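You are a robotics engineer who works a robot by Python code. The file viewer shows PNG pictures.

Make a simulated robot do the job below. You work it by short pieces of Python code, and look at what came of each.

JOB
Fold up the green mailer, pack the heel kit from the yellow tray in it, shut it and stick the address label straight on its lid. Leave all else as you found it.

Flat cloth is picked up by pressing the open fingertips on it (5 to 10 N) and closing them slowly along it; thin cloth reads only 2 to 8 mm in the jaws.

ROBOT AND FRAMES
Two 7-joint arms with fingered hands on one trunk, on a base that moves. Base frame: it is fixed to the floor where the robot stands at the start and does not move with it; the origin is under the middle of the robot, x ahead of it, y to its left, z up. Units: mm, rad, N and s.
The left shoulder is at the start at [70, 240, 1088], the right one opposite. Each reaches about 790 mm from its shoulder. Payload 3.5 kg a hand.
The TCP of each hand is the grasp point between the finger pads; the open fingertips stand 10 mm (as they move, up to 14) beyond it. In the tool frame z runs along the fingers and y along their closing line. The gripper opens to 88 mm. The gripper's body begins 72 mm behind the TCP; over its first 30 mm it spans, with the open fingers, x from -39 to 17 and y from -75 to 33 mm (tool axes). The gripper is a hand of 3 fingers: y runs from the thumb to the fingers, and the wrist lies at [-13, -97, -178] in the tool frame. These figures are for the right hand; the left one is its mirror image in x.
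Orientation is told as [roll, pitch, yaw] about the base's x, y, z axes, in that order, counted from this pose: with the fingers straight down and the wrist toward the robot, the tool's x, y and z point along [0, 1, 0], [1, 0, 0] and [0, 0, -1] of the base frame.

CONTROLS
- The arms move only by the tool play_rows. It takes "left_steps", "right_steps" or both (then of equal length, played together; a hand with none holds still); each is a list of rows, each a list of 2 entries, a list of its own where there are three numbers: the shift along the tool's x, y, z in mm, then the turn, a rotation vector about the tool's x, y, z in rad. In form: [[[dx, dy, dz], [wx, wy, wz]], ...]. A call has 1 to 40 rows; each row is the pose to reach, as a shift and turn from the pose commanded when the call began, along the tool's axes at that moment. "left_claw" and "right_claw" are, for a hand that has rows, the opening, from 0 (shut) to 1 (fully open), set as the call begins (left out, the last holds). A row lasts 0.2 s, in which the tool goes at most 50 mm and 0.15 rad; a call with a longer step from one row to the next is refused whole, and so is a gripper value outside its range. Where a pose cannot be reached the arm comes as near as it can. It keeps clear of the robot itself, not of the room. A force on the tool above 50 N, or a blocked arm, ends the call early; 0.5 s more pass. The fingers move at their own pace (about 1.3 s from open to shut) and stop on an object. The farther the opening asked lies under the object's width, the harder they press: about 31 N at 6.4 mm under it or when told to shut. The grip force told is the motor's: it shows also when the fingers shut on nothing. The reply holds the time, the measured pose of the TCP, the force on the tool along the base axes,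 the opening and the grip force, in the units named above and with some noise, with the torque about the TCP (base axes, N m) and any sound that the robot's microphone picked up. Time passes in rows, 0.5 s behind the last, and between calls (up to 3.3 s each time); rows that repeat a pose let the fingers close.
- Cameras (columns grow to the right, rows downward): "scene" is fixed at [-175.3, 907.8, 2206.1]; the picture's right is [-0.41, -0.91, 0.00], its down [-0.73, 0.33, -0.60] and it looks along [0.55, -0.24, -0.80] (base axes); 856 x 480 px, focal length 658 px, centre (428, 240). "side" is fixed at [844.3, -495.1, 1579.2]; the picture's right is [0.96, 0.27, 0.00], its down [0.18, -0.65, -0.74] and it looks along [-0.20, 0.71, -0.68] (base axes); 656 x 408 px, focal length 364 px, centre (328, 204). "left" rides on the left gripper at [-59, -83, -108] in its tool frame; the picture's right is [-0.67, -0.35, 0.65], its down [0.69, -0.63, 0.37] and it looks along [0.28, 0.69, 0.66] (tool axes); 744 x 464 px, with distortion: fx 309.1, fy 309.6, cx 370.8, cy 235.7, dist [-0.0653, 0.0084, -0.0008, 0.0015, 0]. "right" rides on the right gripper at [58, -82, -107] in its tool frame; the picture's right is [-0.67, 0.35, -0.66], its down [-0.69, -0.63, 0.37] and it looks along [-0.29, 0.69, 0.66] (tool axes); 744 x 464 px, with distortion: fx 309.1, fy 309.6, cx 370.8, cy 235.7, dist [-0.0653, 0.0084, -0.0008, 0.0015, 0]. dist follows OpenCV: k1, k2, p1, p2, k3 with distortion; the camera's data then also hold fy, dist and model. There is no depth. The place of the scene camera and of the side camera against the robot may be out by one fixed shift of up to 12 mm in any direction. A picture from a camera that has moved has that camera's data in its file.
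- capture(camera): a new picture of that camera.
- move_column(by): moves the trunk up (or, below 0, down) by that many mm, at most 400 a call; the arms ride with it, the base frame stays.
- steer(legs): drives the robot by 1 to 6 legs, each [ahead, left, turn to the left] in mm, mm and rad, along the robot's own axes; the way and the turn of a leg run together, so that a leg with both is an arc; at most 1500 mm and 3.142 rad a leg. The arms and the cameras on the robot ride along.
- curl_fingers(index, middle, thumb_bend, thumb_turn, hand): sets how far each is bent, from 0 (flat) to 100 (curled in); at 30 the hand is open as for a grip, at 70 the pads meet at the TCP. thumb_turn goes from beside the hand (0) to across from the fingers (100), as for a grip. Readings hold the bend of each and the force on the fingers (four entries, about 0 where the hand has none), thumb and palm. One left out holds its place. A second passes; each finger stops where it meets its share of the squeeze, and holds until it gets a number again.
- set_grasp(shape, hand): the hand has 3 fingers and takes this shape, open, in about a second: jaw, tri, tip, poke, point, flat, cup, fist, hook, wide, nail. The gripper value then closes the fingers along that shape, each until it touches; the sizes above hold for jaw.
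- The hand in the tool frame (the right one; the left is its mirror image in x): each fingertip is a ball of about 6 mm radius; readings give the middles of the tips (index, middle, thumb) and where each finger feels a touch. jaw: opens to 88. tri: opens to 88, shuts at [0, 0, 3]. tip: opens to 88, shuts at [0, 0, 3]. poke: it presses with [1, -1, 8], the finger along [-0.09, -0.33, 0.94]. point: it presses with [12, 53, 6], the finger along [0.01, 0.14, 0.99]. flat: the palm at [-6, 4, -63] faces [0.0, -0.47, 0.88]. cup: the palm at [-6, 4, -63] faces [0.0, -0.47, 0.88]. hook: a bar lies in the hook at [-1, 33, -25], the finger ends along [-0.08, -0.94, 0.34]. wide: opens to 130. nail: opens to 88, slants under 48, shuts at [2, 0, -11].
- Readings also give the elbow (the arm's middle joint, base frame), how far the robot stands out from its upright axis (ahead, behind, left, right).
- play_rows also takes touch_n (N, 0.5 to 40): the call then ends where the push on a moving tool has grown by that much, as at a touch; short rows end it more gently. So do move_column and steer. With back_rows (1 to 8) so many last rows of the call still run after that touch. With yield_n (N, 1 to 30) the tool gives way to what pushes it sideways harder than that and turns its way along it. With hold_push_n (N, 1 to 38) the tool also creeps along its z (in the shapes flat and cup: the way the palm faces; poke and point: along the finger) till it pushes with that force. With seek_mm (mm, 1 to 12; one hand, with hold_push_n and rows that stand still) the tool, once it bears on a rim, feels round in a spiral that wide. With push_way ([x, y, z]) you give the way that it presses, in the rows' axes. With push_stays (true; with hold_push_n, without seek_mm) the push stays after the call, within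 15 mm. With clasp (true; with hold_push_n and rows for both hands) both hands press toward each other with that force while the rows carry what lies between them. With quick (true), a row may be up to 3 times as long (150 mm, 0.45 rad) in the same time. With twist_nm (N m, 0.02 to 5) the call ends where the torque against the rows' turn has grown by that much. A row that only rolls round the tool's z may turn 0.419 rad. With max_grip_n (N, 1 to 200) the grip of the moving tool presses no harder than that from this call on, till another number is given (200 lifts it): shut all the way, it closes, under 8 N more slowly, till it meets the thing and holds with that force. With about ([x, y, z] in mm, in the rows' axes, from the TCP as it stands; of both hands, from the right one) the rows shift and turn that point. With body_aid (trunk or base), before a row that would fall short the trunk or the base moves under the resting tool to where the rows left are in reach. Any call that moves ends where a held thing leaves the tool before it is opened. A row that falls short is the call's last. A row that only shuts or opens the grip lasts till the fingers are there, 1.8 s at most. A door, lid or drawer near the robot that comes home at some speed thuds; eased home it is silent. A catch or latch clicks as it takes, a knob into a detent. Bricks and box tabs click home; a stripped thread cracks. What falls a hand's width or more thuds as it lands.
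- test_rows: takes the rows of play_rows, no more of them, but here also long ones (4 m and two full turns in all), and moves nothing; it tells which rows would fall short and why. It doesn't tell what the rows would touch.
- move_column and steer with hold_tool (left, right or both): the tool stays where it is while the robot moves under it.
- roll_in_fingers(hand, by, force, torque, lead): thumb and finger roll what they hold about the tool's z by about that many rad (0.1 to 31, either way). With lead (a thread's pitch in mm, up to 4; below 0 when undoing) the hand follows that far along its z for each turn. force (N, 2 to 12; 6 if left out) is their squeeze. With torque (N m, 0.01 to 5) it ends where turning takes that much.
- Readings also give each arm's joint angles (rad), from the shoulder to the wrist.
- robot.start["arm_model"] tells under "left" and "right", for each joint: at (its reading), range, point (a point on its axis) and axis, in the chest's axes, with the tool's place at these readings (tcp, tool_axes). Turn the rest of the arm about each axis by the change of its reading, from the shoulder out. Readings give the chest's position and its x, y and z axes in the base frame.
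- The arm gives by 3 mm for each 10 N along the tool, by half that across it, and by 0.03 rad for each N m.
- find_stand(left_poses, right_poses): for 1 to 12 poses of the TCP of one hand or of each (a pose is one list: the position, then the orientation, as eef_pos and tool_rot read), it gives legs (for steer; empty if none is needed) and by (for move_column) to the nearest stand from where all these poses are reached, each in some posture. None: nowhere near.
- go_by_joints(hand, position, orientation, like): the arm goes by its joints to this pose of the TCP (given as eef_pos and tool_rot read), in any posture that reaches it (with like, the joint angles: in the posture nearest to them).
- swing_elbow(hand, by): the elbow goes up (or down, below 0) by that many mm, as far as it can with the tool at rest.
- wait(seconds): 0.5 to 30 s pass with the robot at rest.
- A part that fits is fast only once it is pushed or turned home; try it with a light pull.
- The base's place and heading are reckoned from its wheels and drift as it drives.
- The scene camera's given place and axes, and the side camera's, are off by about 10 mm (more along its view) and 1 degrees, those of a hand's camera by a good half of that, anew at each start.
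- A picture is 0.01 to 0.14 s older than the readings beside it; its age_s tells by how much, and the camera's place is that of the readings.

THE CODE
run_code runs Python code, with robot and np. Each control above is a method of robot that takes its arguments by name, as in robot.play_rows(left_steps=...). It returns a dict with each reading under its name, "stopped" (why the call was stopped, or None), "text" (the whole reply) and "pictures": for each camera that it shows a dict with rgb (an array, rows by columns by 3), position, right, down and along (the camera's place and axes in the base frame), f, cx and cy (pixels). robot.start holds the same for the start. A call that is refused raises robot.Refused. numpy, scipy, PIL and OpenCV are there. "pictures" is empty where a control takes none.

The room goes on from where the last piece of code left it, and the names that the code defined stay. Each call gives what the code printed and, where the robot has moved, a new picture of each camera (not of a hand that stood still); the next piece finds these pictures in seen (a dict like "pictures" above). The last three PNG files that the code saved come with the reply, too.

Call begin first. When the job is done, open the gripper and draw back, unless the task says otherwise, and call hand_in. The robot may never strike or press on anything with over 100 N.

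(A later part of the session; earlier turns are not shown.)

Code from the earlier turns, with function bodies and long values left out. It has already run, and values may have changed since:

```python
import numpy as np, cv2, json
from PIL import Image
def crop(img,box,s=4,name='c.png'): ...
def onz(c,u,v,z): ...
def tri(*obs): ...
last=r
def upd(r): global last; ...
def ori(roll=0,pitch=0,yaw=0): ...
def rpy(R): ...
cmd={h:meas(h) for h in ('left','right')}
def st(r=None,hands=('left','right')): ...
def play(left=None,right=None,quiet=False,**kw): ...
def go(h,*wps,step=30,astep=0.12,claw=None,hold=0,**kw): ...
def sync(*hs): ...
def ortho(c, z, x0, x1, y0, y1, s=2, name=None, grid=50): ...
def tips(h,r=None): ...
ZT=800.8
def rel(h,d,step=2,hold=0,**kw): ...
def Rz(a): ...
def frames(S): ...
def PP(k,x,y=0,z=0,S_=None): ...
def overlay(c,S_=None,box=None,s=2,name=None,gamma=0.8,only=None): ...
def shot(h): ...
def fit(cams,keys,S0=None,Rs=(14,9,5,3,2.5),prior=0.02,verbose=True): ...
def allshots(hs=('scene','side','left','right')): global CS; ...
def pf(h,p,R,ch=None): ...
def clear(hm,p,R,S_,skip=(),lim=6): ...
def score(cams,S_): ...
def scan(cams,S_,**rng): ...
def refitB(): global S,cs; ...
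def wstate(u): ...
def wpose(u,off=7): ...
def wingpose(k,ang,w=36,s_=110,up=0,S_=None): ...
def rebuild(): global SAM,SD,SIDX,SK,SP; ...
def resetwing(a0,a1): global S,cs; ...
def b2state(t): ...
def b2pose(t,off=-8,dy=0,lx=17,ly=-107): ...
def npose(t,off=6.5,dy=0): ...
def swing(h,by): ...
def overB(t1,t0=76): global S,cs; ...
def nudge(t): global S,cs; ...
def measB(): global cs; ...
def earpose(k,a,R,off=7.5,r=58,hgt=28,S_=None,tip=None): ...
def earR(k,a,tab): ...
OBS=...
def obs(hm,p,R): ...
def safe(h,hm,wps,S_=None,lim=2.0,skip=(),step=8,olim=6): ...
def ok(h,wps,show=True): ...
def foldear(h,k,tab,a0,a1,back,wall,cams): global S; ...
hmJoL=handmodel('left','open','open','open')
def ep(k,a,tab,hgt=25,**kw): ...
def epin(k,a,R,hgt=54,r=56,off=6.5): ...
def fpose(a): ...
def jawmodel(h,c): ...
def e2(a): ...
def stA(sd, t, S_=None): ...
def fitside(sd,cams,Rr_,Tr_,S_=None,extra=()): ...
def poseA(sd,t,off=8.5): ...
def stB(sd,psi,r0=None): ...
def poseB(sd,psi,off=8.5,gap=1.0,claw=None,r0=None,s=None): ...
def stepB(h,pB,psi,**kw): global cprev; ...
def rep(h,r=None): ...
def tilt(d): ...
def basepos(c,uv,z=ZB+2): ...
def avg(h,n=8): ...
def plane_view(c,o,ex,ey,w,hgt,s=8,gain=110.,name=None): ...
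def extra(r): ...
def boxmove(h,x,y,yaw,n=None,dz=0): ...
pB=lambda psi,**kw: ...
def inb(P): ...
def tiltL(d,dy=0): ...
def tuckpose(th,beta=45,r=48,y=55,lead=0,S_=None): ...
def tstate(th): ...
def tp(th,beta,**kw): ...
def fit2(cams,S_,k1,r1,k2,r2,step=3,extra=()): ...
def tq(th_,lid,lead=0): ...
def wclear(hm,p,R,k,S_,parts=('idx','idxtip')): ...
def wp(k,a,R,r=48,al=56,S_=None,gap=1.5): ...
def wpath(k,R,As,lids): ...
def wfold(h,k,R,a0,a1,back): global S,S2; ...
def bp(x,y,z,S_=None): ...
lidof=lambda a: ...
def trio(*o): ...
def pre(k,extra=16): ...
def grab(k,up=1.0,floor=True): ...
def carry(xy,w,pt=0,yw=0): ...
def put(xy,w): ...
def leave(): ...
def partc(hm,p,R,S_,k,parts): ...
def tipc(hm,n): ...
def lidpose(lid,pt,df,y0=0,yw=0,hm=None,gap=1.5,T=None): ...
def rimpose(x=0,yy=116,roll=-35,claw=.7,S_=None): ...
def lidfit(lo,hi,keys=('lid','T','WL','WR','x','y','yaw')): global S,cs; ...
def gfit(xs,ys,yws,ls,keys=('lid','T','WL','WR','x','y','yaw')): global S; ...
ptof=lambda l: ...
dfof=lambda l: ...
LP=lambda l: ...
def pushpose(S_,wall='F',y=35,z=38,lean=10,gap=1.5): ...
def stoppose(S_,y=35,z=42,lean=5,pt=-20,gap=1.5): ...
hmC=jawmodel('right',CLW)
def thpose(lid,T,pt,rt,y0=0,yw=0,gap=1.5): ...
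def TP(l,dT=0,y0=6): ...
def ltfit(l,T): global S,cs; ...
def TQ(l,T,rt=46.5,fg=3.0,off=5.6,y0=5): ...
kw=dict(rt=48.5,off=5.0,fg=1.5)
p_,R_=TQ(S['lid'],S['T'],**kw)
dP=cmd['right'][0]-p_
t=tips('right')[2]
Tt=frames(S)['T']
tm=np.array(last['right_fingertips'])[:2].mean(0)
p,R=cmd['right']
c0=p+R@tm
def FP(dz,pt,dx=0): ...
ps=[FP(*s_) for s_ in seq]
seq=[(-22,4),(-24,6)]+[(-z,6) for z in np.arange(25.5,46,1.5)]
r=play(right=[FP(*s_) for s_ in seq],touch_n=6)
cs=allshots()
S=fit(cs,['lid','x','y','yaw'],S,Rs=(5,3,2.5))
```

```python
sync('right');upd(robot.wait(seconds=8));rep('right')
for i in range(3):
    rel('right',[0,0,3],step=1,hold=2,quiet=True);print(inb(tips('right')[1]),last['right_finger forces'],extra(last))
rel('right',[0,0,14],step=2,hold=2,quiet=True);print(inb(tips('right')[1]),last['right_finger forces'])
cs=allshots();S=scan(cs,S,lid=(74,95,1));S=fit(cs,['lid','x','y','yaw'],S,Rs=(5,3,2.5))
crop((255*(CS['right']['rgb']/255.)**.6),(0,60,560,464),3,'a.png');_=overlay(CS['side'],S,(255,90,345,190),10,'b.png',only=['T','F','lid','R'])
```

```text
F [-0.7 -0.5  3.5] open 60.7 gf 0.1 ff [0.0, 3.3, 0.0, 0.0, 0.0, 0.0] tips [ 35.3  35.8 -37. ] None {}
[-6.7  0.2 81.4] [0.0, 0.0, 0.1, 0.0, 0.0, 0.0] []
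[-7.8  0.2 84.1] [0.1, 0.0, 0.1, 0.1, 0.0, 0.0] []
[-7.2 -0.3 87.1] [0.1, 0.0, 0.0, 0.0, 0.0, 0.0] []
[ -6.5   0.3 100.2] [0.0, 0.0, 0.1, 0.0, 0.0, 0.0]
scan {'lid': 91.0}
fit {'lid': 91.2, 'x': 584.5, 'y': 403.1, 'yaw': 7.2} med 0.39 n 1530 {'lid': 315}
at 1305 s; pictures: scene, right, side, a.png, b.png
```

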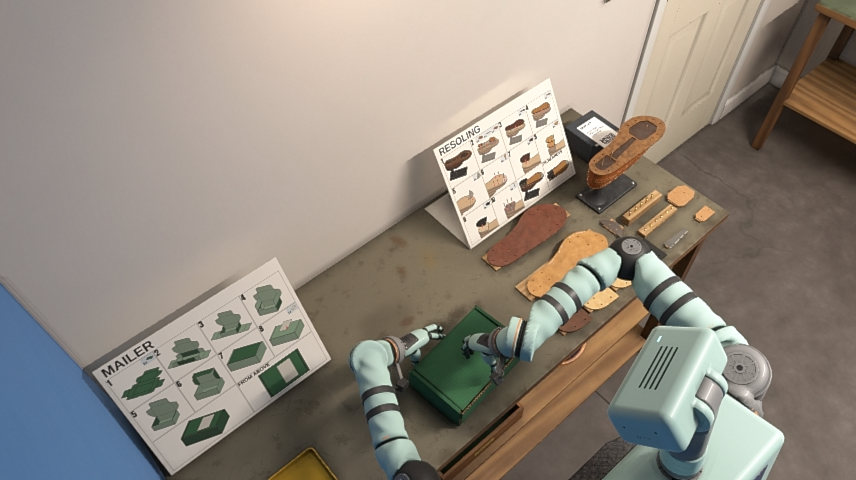

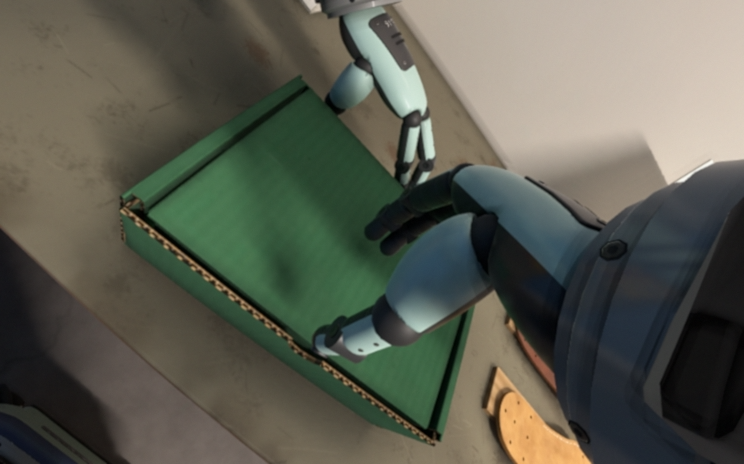

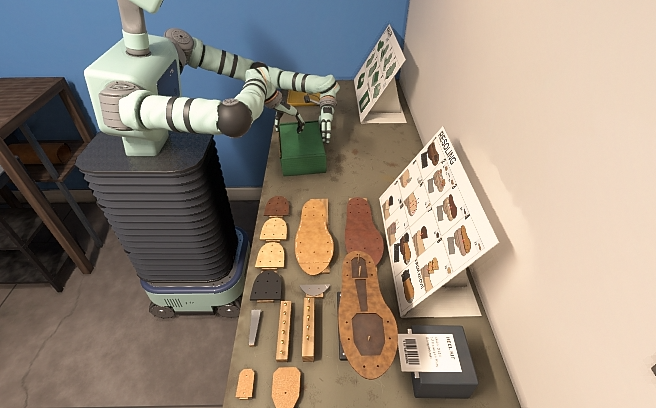

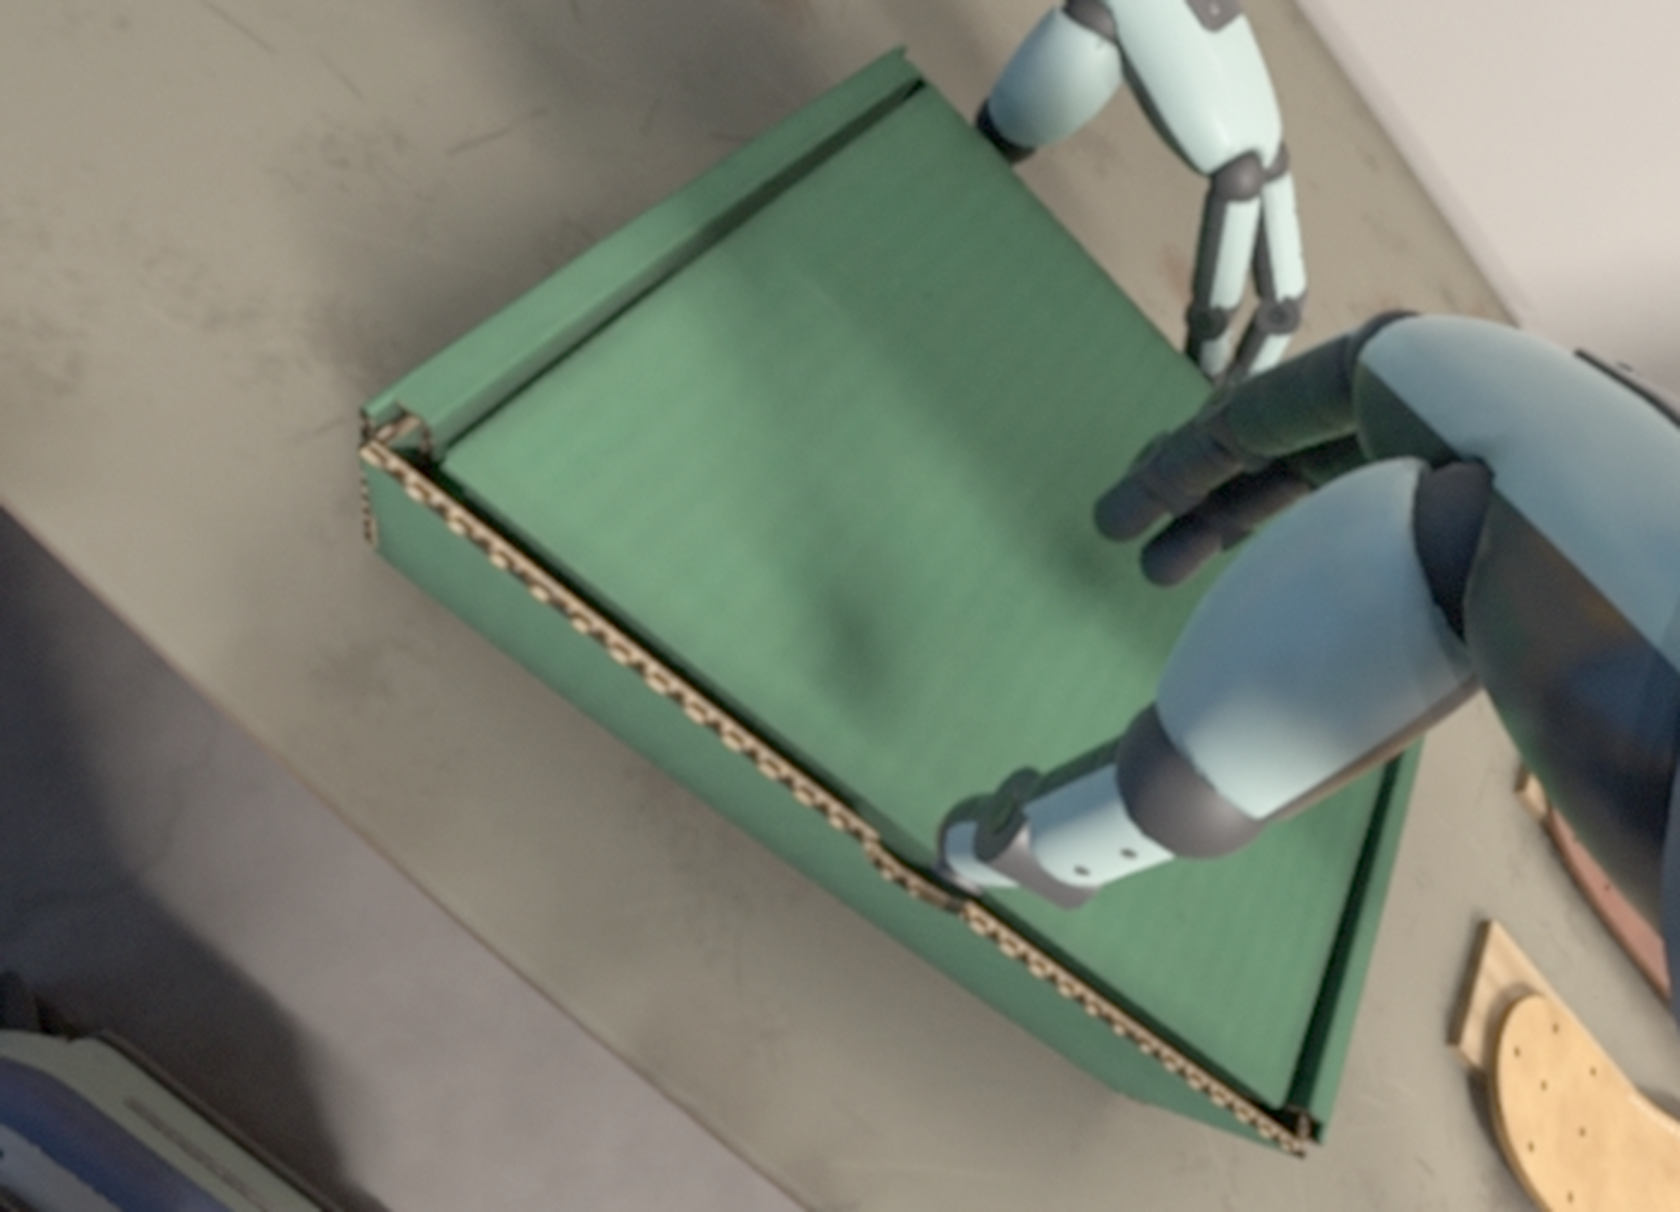

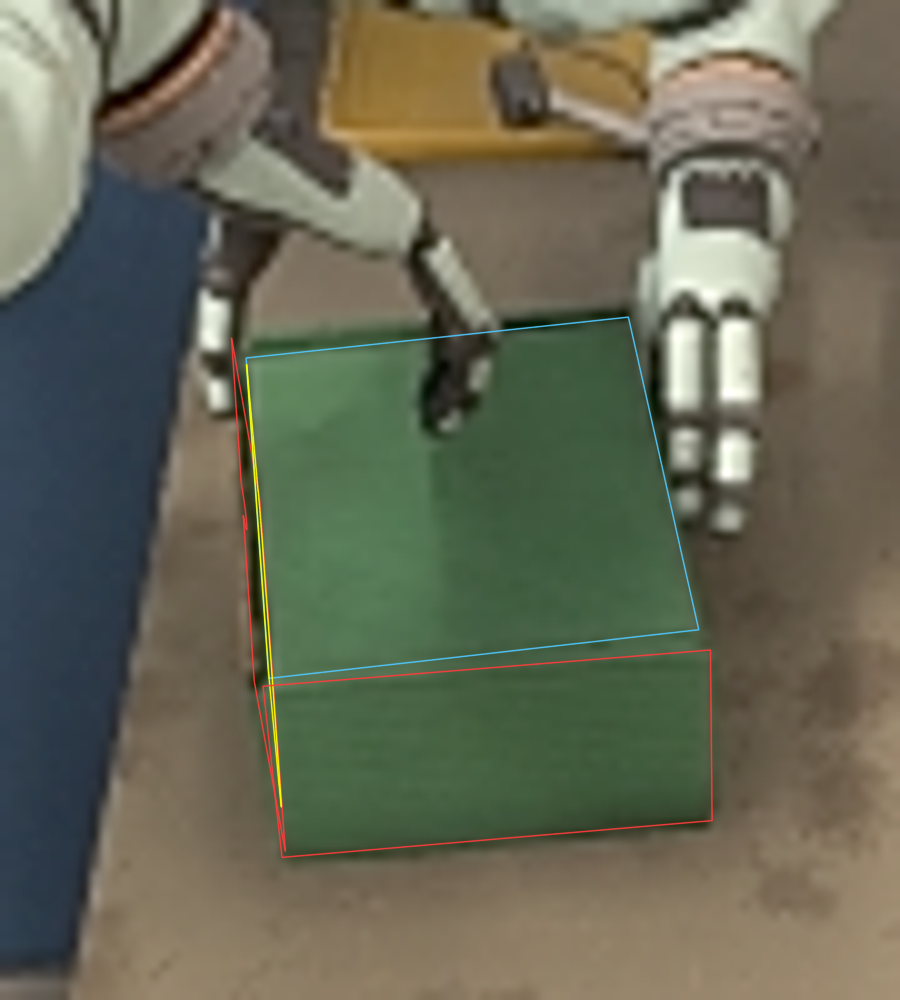

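```python
sync();pl,Rl=cmd['left'];bx=Rz(S['yaw'])@np.array([1,0,0.]);by=Rz(S['yaw'])@np.array([0,1,0.])
wps=[(pl+12*bx,Rl),(pl+14*bx+100*by+[0,0,40],Rl),(np.array([600,640,950.]),ori(0,-10,-50)),(np.array([520,640,980.]),ori(0,0,-10))]
safe('left',hmJoL,wps,lim=-1);go('left',wps[0],step=5,quiet=True);go('left',*wps[1:],step=25)
wps=[(np.array([540,380,980.]),ori(0,0,10)),(np.array([520,200,1060.]),ori(0,-10,20))];safe('right',hmC,wps,lim=5);go('right',*wps,hold=2)
cs=allshots();S=fit(cs,['lid','x','y','yaw'],S,Rs=(5,3,2.5))
cS=avg('scene',6);cD=avg('side',6)
crop(cS['rgb'],(530,70,700,230),6,'a.png');crop(cD['rgb'],(320,230,500,408),6,'b.png')
print(cS['position'],cD['position'])
```

```text
min clearance 5.9 (79.5, 'cardM', 'wrist')
t=1310.1 stopped=None robotB [ 57.5 393.2  -0.1] out [549.0, 263.0, 576.0, 347.0] trunk [-194.0, 261.0]
  left p [519.6 638.5 978.2] rpy [  0.1  -0.4 -10. ] F [-0.3  0.1  0.1] open 87.2 gf 0.1 ff [0.0, 0.0, 0.0, 0.0, 0.1, 0.0] elb [ 263.9  904.8 1133.9]
  >> left joints allow a turn about the tool's z of: [1.92, -1.047]
min clearance 30.0 (209.2, 'soles', 'thtip')
t=1312.9 stopped=None robotB [ 57.5 393.2  -0.1] out [529.0, 263.0, 575.0, 565.0] trunk [-194.0, 261.0]
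  right p [ 518.4  198.2 1060.4] rpy [ -0.2 -10.2  20.1] F [-0.3 -1.1  0.6] open 61.0 gf 0.1 ff [0.0, 0.0, 0.0, 0.1, 0.0, 0.0] elb [ 265.1 -109.1 1197. ]
  >> right joints allow a turn about the tool's z of: [1.047, -1.745]
fit {'lid': 90.4, 'x': 585.7, 'y': 403.3, 'yaw': 7.3} med 0.34 n 1762 {'lid': 353}
[  83.5  920.5 2222.7] [ 675.  -723.2 1583.8]
at 1313 s; pictures: scene, right, left, side, a.png, b.png
```

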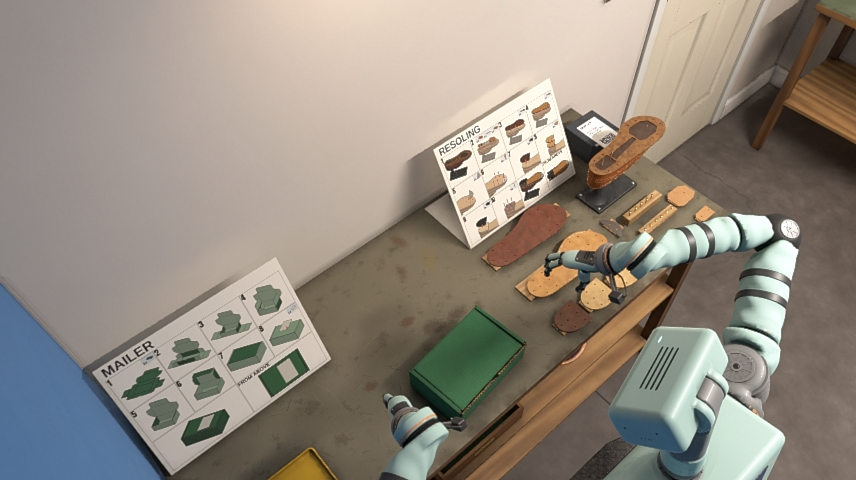

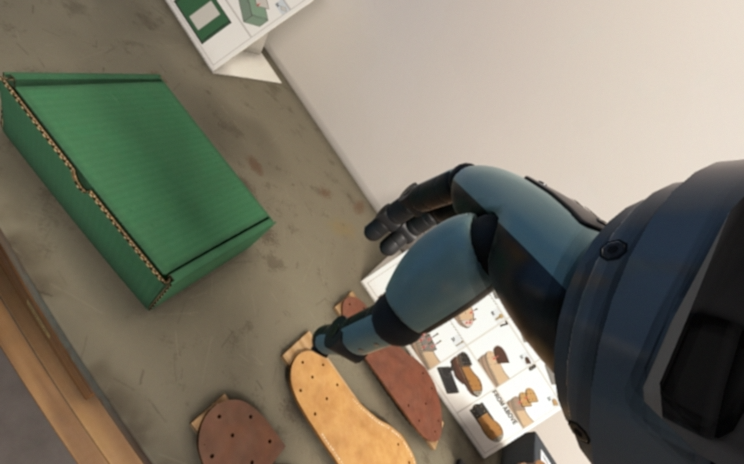

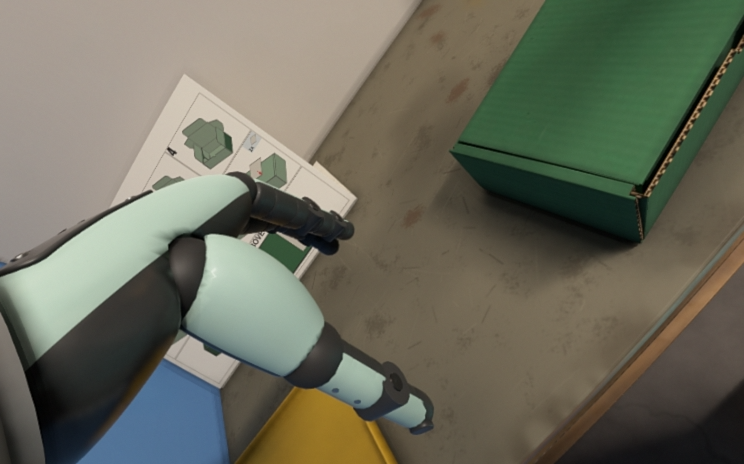

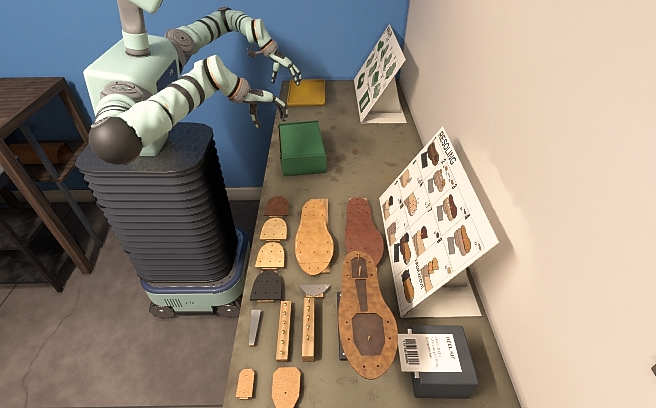

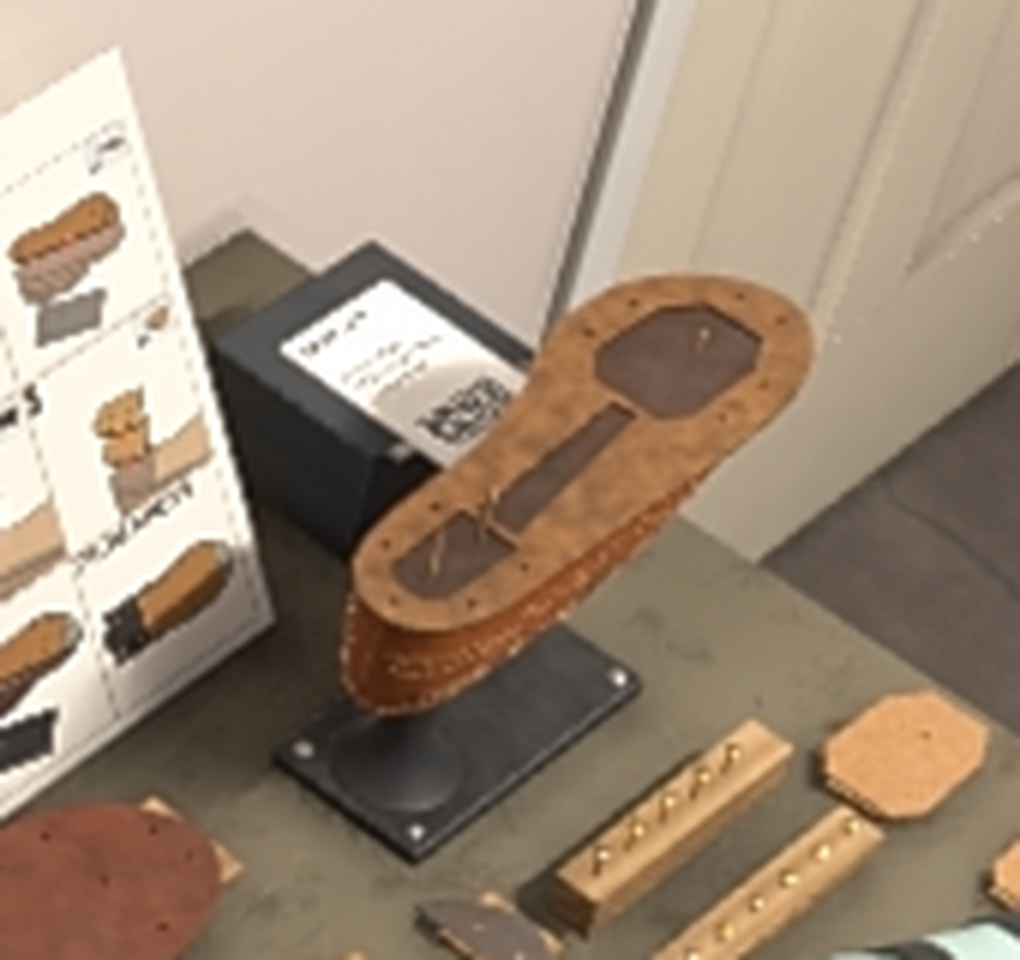

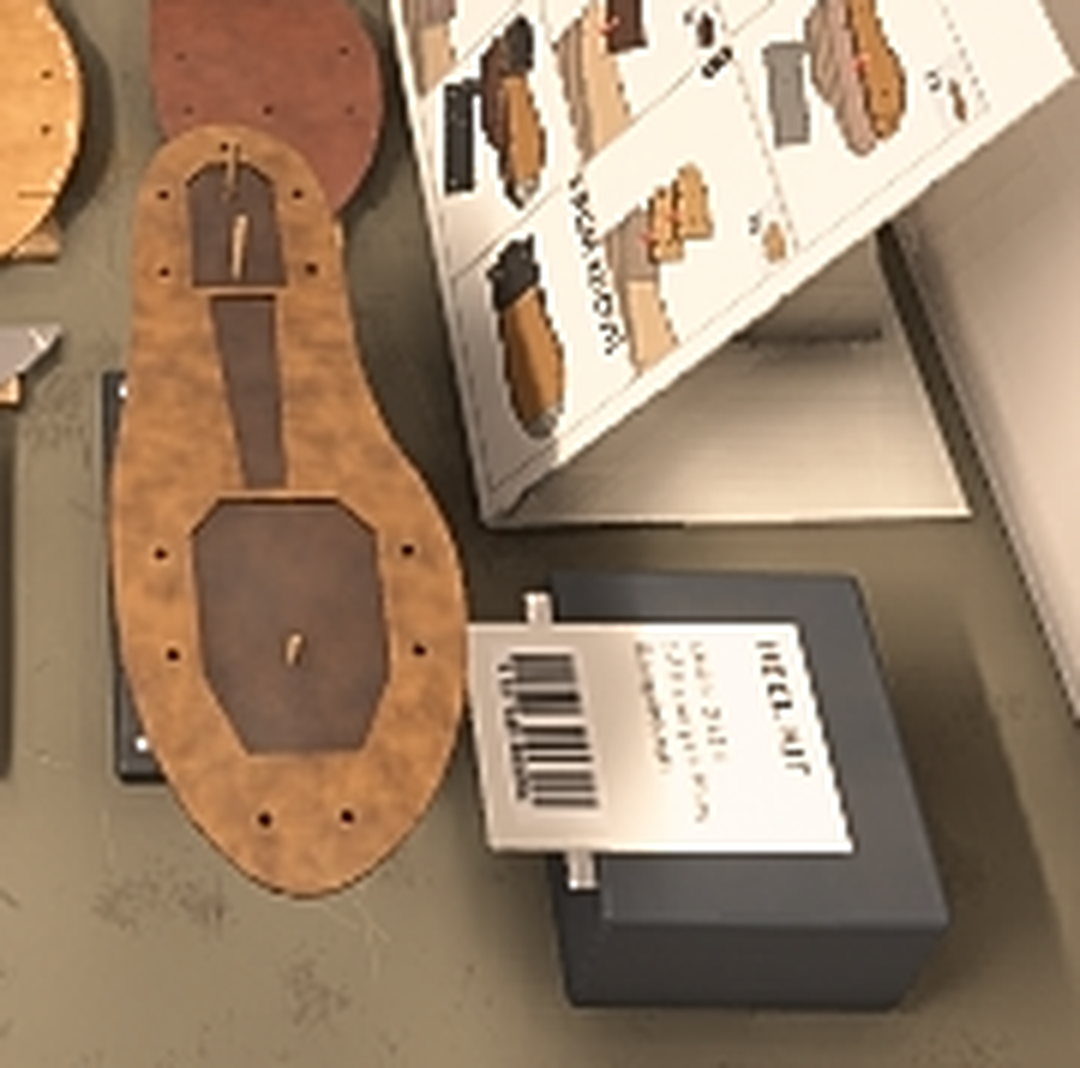

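```python
sS=lambda u,v:(cS,530+u/6-.5,70+v/6-.5);sD=lambda u,v:(cD,320+u/6-.5,230+v/6-.5)
for k,a,b in[('lab far L',(278,346),(794,626)),('lab far R',(385,279),(853,851)),('disp far L',(213,343),(857,577)),('disp far R',(372,241),(948,924)),('disp near L',(372,458),(551,574)),('tack',(703,345),(292,662)),('toe',(800,300),(300,893)),('heel',(378,608),(230,125)),('card top',(118,48),(1073,73)),('card bot',(273,622),(487,527))]:
    print(k,*tri(sS(*a),sD(*b)))
for z in(875,880,885):
    print(z,[np.round(onz(*sD(u,v),z)[:2],1).tolist() for u,v in[(794,626),(853,851),(466,625),(492,849),(607,922),(538,592),(583,886)]])
print([np.round(onz(*sD(u,v),985)[:2],1).tolist() for u,v in[(112,520),(467,600),(400,800),(300,893),(170,780)]])
print(np.round(onz(*sD(572,1005),ZT),1),np.round(onz(*sD(900,1005),ZT),1))
```

```text
lab far L [ 933.1 -353.2  876.7] [0.9 0.9]
lab far R [ 931.1 -430.1  877.3] [0.2 0.2]
disp far L [ 959.7 -334.1  873.5] [0.6 0.6]
disp far R [ 956.4 -451.1  873.4] [0.7 0.7]
disp near L [ 853.  -331.1  872.8] [0. 0.]
tack [ 746.8 -411.9  969.7] [0.3 0.3]
toe [ 741.6 -476.6  963.8] [2.4 2.4]
heel [ 745.  -189.1  949.9] [0.4 0.4]
card top [ 997.7 -270.  1066.7] [0.9 0.9]
card bot [ 849.  -271.8  802.4] [0. 0.]
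875 [[932.8, -352.7], [931.7, -429.2], [819.6, -351.0], [816.5, -427.3], [848.9, -450.2], [846.7, -339.1], [843.5, -439.2]]
880 [[931.0, -355.3], [929.9, -431.3], [818.6, -353.7], [815.5, -429.4], [847.7, -452.1], [845.4, -341.8], [842.3, -441.2]]
885 [[929.2, -357.9], [928.1, -433.4], [817.6, -356.3], [814.5, -431.5], [846.4, -454.0], [844.2, -344.5], [841.1, -443.2]]
[[694.8, -373.7], [798.7, -401.0], [771.4, -459.7], [741.6, -484.2], [708.5, -453.5]]
[ 850.  -448.2  800.8] [ 960.1 -449.4  800.8]
at 1313 s; pictures: none, as the robot has not moved
```

```python
_=ortho(cS,0,-500,1300,-2000,300,s=.5,name='a.png',grid=200)
_=ortho(cD,0,-700,700,-900,1200,s=.5,name='b.png',grid=200)
_=ortho(cS,ZT,400,1100,-700,0,s=1.6,name='c.png',grid=50)
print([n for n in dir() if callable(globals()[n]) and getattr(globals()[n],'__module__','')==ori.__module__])
```

```text
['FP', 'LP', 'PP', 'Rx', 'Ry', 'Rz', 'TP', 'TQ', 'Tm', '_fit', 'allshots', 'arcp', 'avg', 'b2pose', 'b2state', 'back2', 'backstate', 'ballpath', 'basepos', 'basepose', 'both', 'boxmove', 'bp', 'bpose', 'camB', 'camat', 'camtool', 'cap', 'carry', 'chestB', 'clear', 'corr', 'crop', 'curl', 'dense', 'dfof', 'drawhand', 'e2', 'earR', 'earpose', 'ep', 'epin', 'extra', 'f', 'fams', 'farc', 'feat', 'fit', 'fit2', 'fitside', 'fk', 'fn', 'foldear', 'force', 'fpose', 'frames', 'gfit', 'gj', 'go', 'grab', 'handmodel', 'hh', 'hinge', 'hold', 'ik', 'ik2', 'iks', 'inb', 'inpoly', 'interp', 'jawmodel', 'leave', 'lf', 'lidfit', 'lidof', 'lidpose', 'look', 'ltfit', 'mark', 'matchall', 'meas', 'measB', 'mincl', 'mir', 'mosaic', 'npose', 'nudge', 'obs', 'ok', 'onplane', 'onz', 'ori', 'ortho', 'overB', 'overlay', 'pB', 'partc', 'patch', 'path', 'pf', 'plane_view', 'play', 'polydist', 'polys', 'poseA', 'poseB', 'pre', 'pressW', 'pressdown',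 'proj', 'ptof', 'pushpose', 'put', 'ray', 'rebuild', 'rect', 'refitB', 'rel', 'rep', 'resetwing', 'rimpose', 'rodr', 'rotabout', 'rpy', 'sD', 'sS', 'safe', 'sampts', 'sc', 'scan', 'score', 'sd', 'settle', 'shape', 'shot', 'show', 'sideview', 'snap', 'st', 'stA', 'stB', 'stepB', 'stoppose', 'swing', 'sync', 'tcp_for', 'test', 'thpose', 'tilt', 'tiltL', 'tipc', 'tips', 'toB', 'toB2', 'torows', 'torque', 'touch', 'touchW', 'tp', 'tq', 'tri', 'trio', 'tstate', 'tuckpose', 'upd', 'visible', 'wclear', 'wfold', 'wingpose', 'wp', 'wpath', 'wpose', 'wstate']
at 1313 s; pictures: a.png, b.png, c.png
```

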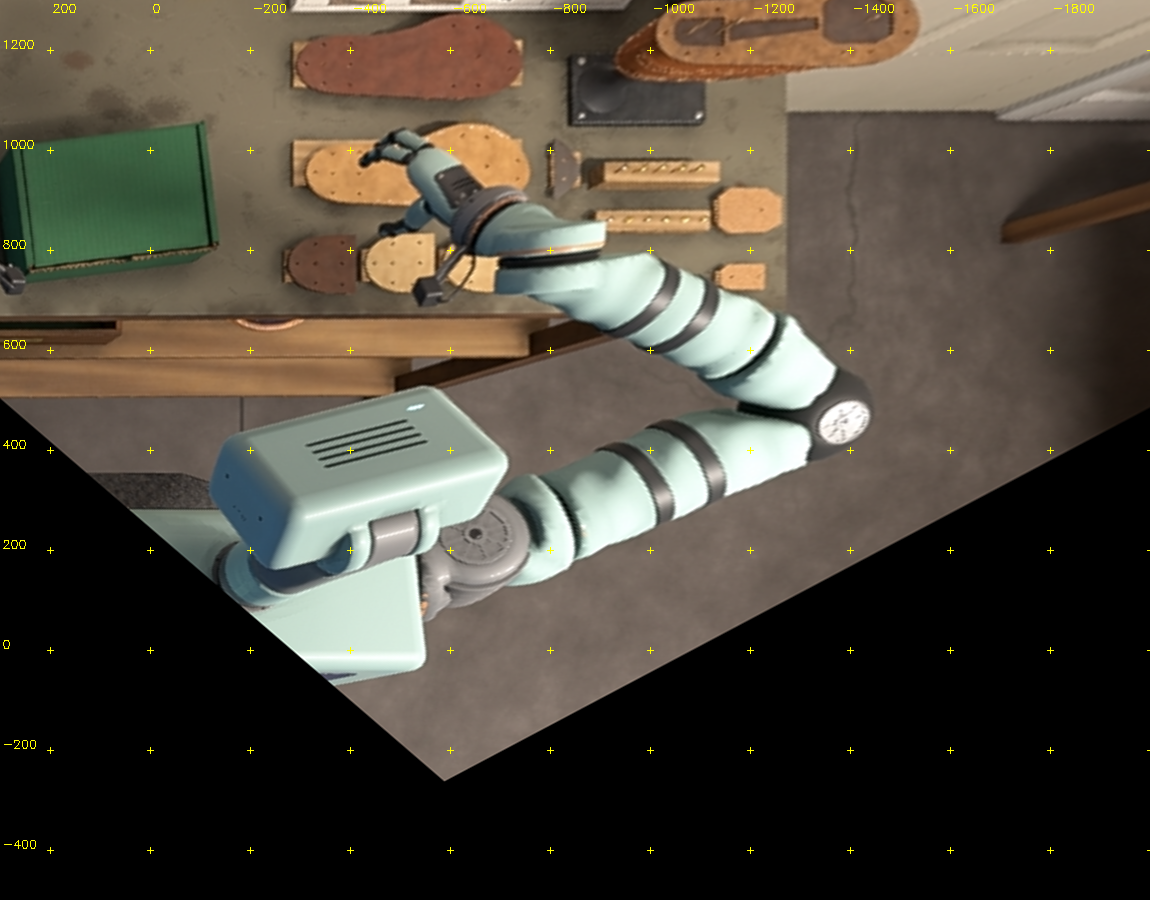

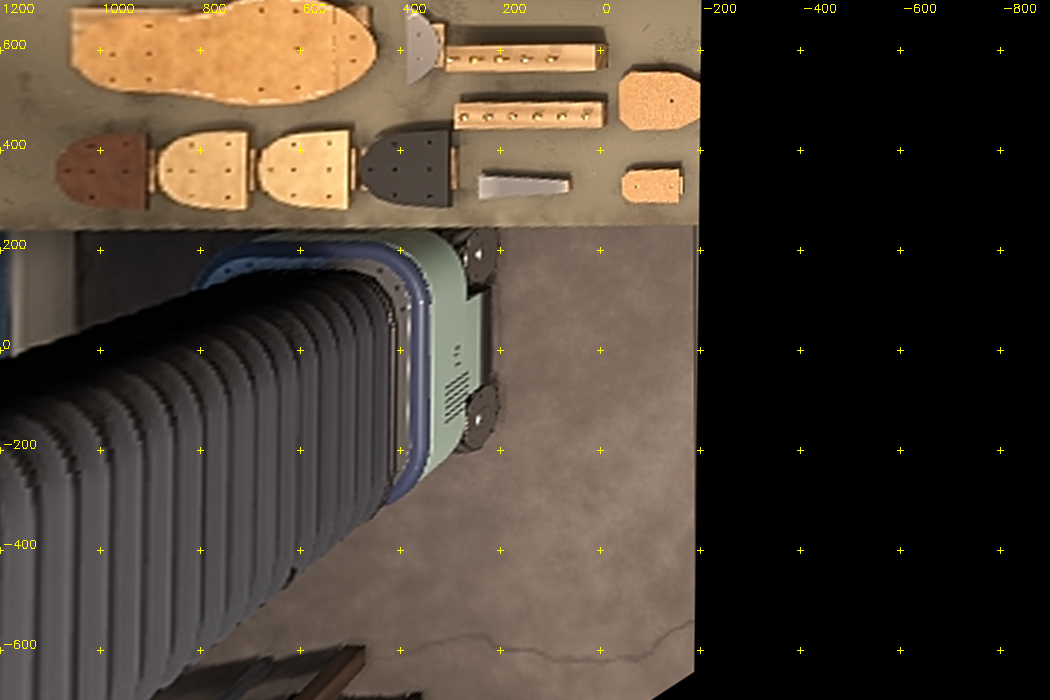

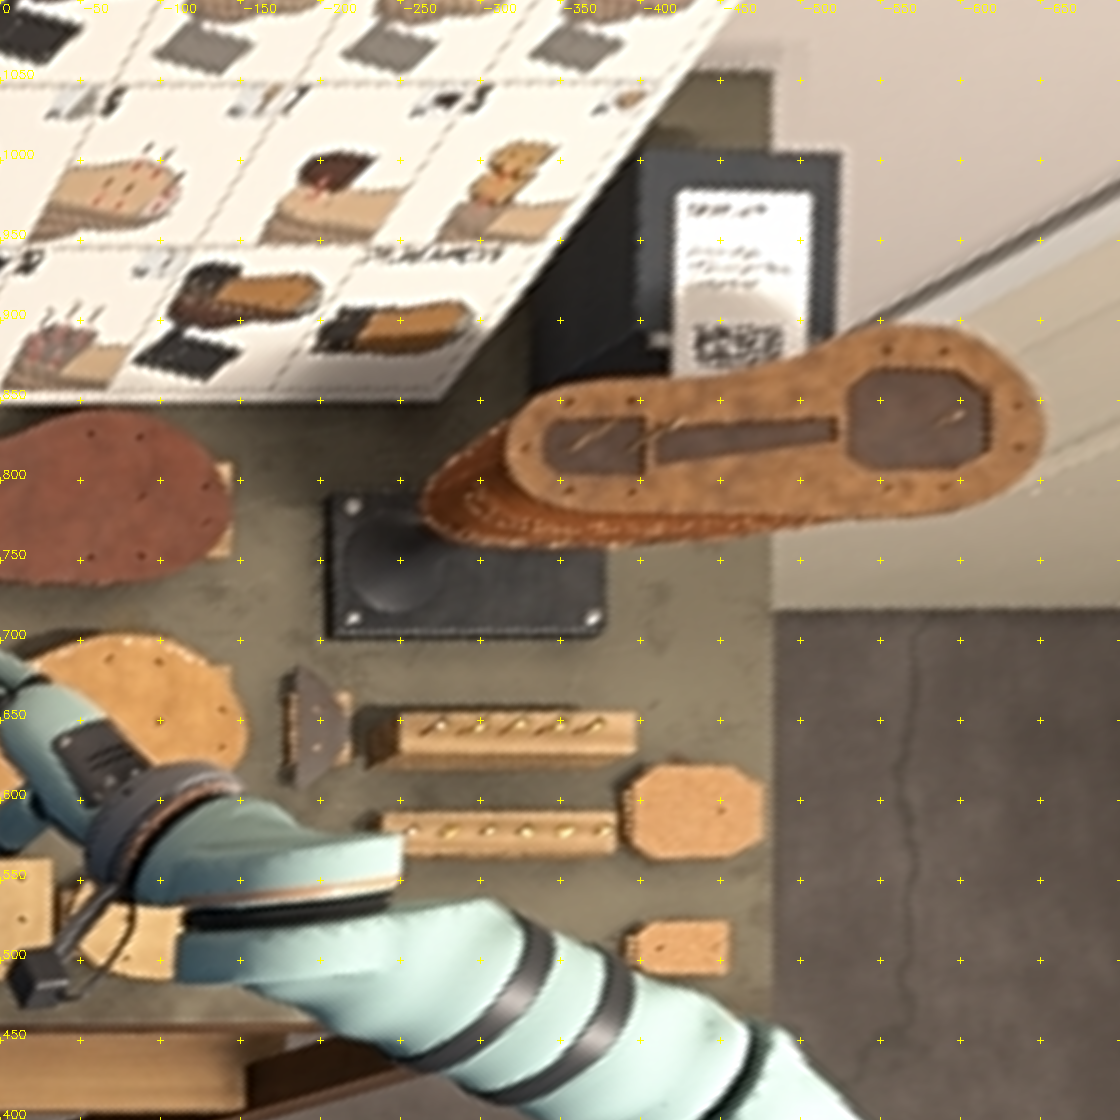

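```python
OBS.update({'shoe':((690,808),(-482,-183),1000),'disp':((838,962),(-455,-328),879),'small':((470,670),(-480,-150),850),'cardR':((843,1042),(-278,155),1075),'back':((1038,1300),(-3000,1300),3000)})
print(last['right_joint angles'])
for p,o in[((430,-30,1100),(0,-20,-50)),((300,-120,1100),(0,-25,-100))]:
    pf('right',np.array(p,float),ori(*o))
wps=[(np.array([470,60,1090.]),ori(0,-15,-10)),(np.array([430,-60,1100.]),ori(0,-20,-50))]
safe('right',hmC,wps);go('right',*wps,hold=2);print(last['right_joint angles']);V1=shot('right')
wps=[(np.array([280,-200,1100.]),ori(0,-22,-105))]
if ok('right',wps): go('right',*wps,hold=2);print(last['right_joint angles'])
V2=shot('right')
Image.fromarray(np.vstack([V1['rgb'],V2['rgb']])).resize((1116,1392),Image.BICUBIC).save('a.png')
_=ortho(V2,0,-1200,1100,-2200,100,s=.45,name='b.png',grid=200)
```

```text
[1.527, 1.59, -0.962, 2.37, 1.637, -1.283, 1.337]
right [ 430.  -30. 1100.] [  0. -20. -50.]
right [ 300. -120. 1100.] [   0.  -25. -100.]
     [0.81, 2.54, -0.6, 2.51, -2.51, 2.25, -1.68] 0.0 [  64.9  -41.5 1332.1]
     [1.02, 2.4, -0.72, 2.51, 2.44, -2.61, -2.97] 0.0 [  65.7  -77.5 1294.8]
min clearance 196.1 (218.9, 'soles', 'thtip')
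t=1315.8 stopped=None robotB [ 57.6 393.2  -0.1] out [529.0, 263.0, 575.0, 512.0] trunk [-194.0, 261.0]
  right p [ 427.5  -59.1 1100.4] rpy [  0.3 -20.  -50.1] F [0.9 0.3 0.5] open 61.0 gf 0.1 ff [0.0, 0.1, 0.0, 0.1, 0.0, 0.0] elb [  58.8  -44.2 1328.4]
  >> right joints allow a turn about the tool's z of: [0.698, -2.443]
[0.848, 2.525, -0.571, 2.489, 1.599, -1.337, 2.166]
t=1318.1 stopped=None robotB [ 57.5 393.2  -0.1] out [529.0, 263.0, 575.0, 640.0] trunk [-194.0, 261.0]
  right p [ 281.  -203.1 1100.1] rpy [   0.1  -21.8 -105.1] F [ 0.2  0.7 -1.3] open 61.0 gf 0.1 ff [0.1, 0.1, 0.0, 0.0, 0.0, 0.1] elb [  29.7  -52.5 1303.7]
  >> right joints allow a turn about the tool's z of: [0.175, -0.349]
[1.056, 2.566, -1.009, 2.325, 1.962, -2.082, 2.747]
at 1318 s; pictures: scene, right, side, a.png, b.png
```

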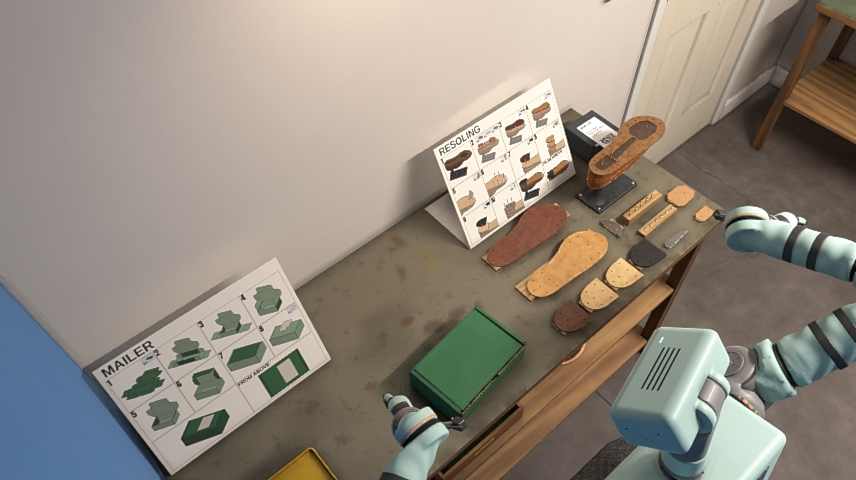

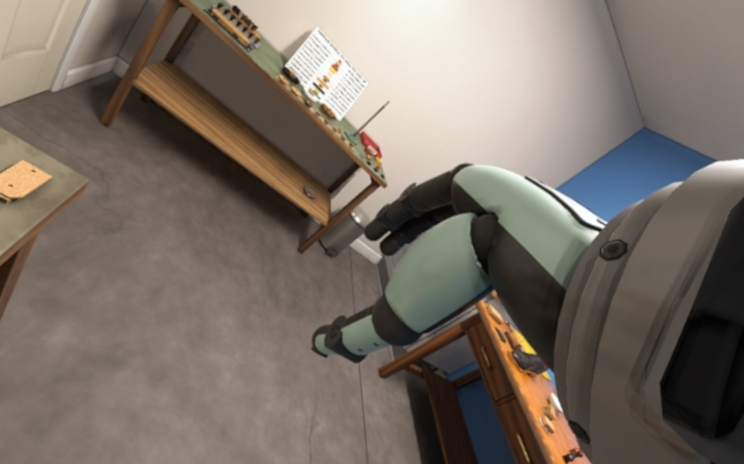

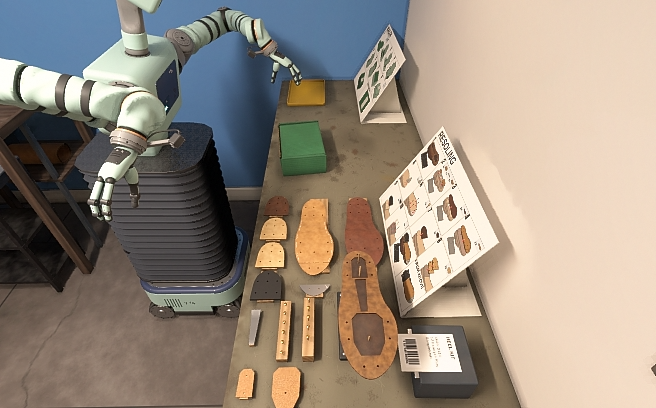

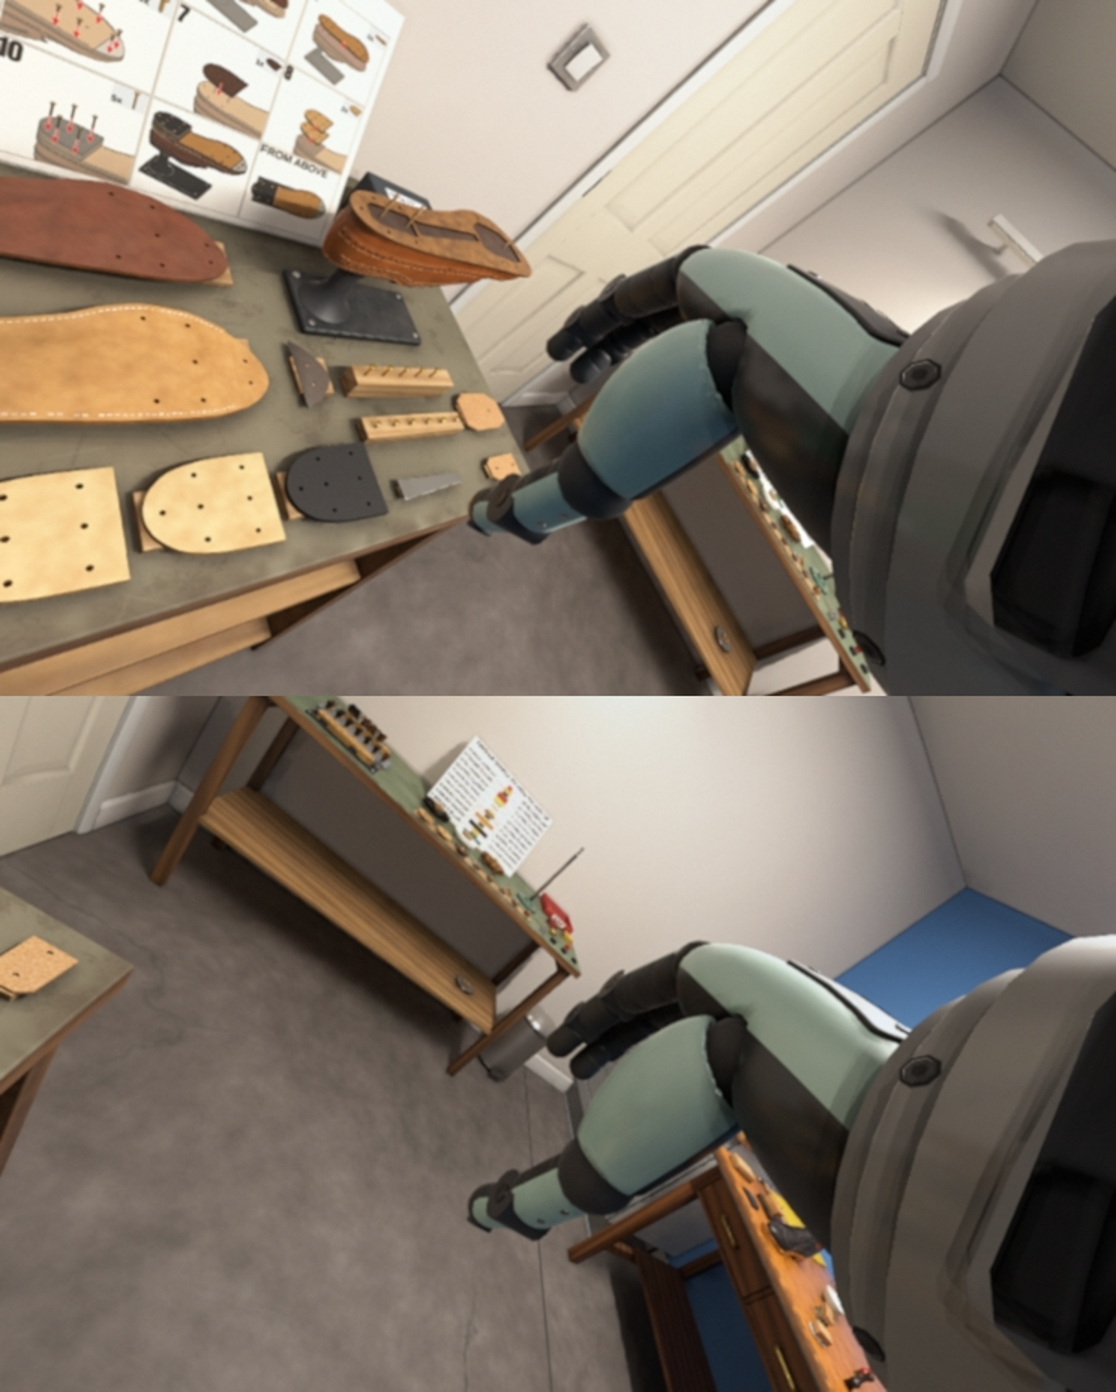

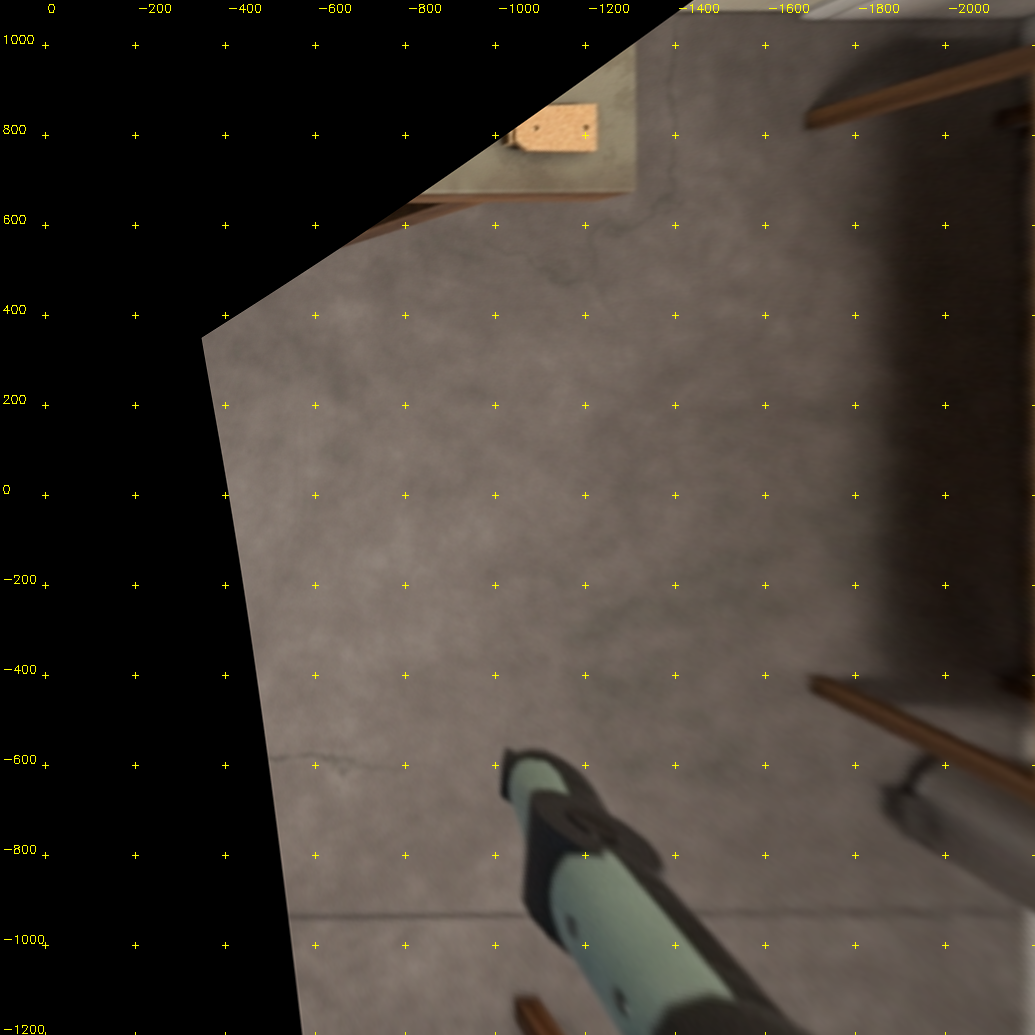

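```python
allshots()
crop(CS['scene']['rgb'],(0,0,856,480),2,'a.png');crop(CS['side']['rgb'],(0,0,656,408),2,'b.png');crop(CS['left']['rgb'],(0,0,744,464),2,'c.png')
st()
print(robot.start['text'][:3000])
```

```text
t=1318.1 stopped=None robotB [ 57.5 393.2  -0.1] out [529.0, 263.0, 575.0, 640.0] trunk [-194.0, 261.0]
  left p [520.  637.9 979.3] rpy [  0.2  -0.2 -10. ] F [-0.1  0.2  0.9] open 87.2 gf 0.1 ff [0.0, 0.1, 0.0, 0.0, 0.0, 0.0] elb [ 263.5  905.3 1131.4]
  right p [ 281.  -203.1 1100.1] rpy [   0.1  -21.8 -105.1] F [ 0.2  0.7 -1.3] open 61.0 gf 0.1 ff [0.1, 0.1, 0.0, 0.0, 0.0, 0.1] elb [  29.7  -52.5 1303.7]
  >> right joints allow a turn about the tool's z of: [0.175, -0.349]
clock: 0.0
left_eef_pos: [396.4, 398.0, 1075.5]
left_tool_rot: [0.0, 0.001, -0.002]
left_force: [0.3, -0.5, 0.3]
left_ft_torque: [-0.02, 0.0, -0.02]
left_opening: 87.7
left_grip_force: 0.0
left_shape: jaw
left_bend: [30.0, 30.0, 30.0, 97.0]
left_finger forces: [0.0, 0.0, 0.0, 0.0, 0.0, 0.1]
left_fingertips: [[-5.0, 49.3, 2.1], [9.3, 49.6, 2.4], [-1.0, -50.0, 1.2]]
left_joint angles: [-0.066, 1.581, 0.895, 2.159, 2.171, -1.869, 1.178]
left_elbow: [86.5, 542.0, 1110.1]
right_eef_pos: [405.2, -18.8, 1038.2]
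right_tool_rot: [0.0, 0.002, 0.0]
right_force: [-0.6, -0.4, 0.4]
right_ft_torque: [-0.03, 0.03, -0.01]
right_opening: 87.4
right_grip_force: 0.1
right_shape: jaw
right_bend: [30.0, 30.0, 30.0, 97.0]
right_finger forces: [0.0, 0.0, 0.0, 0.0, 0.0, 0.1]
right_fingertips: [[4.6, 49.4, 2.4], [-9.5, 50.8, 3.0], [0.8, -48.6, 1.0]]
right_joint angles: [2.232, 0.871, -1.414, 2.239, -2.281, 1.836, -1.847]
right_elbow: [337.1, -312.3, 1269.7]
trunk travel left (down, up): [-175.0, 280.0]
robot x, y, heading: [2.1, -0.2, -0.005]
stands out: [468.0, 230.0, 608.0, 373.0]
chest position: [34.8, 1.1, 1095.4]
chest axes: [[0.9782, -0.0003, -0.2076], [0.0, 1.0, -0.0014], [0.2076, 0.0013, 0.9782]]
at 1318 s; pictures: a.png, b.png, c.png
```

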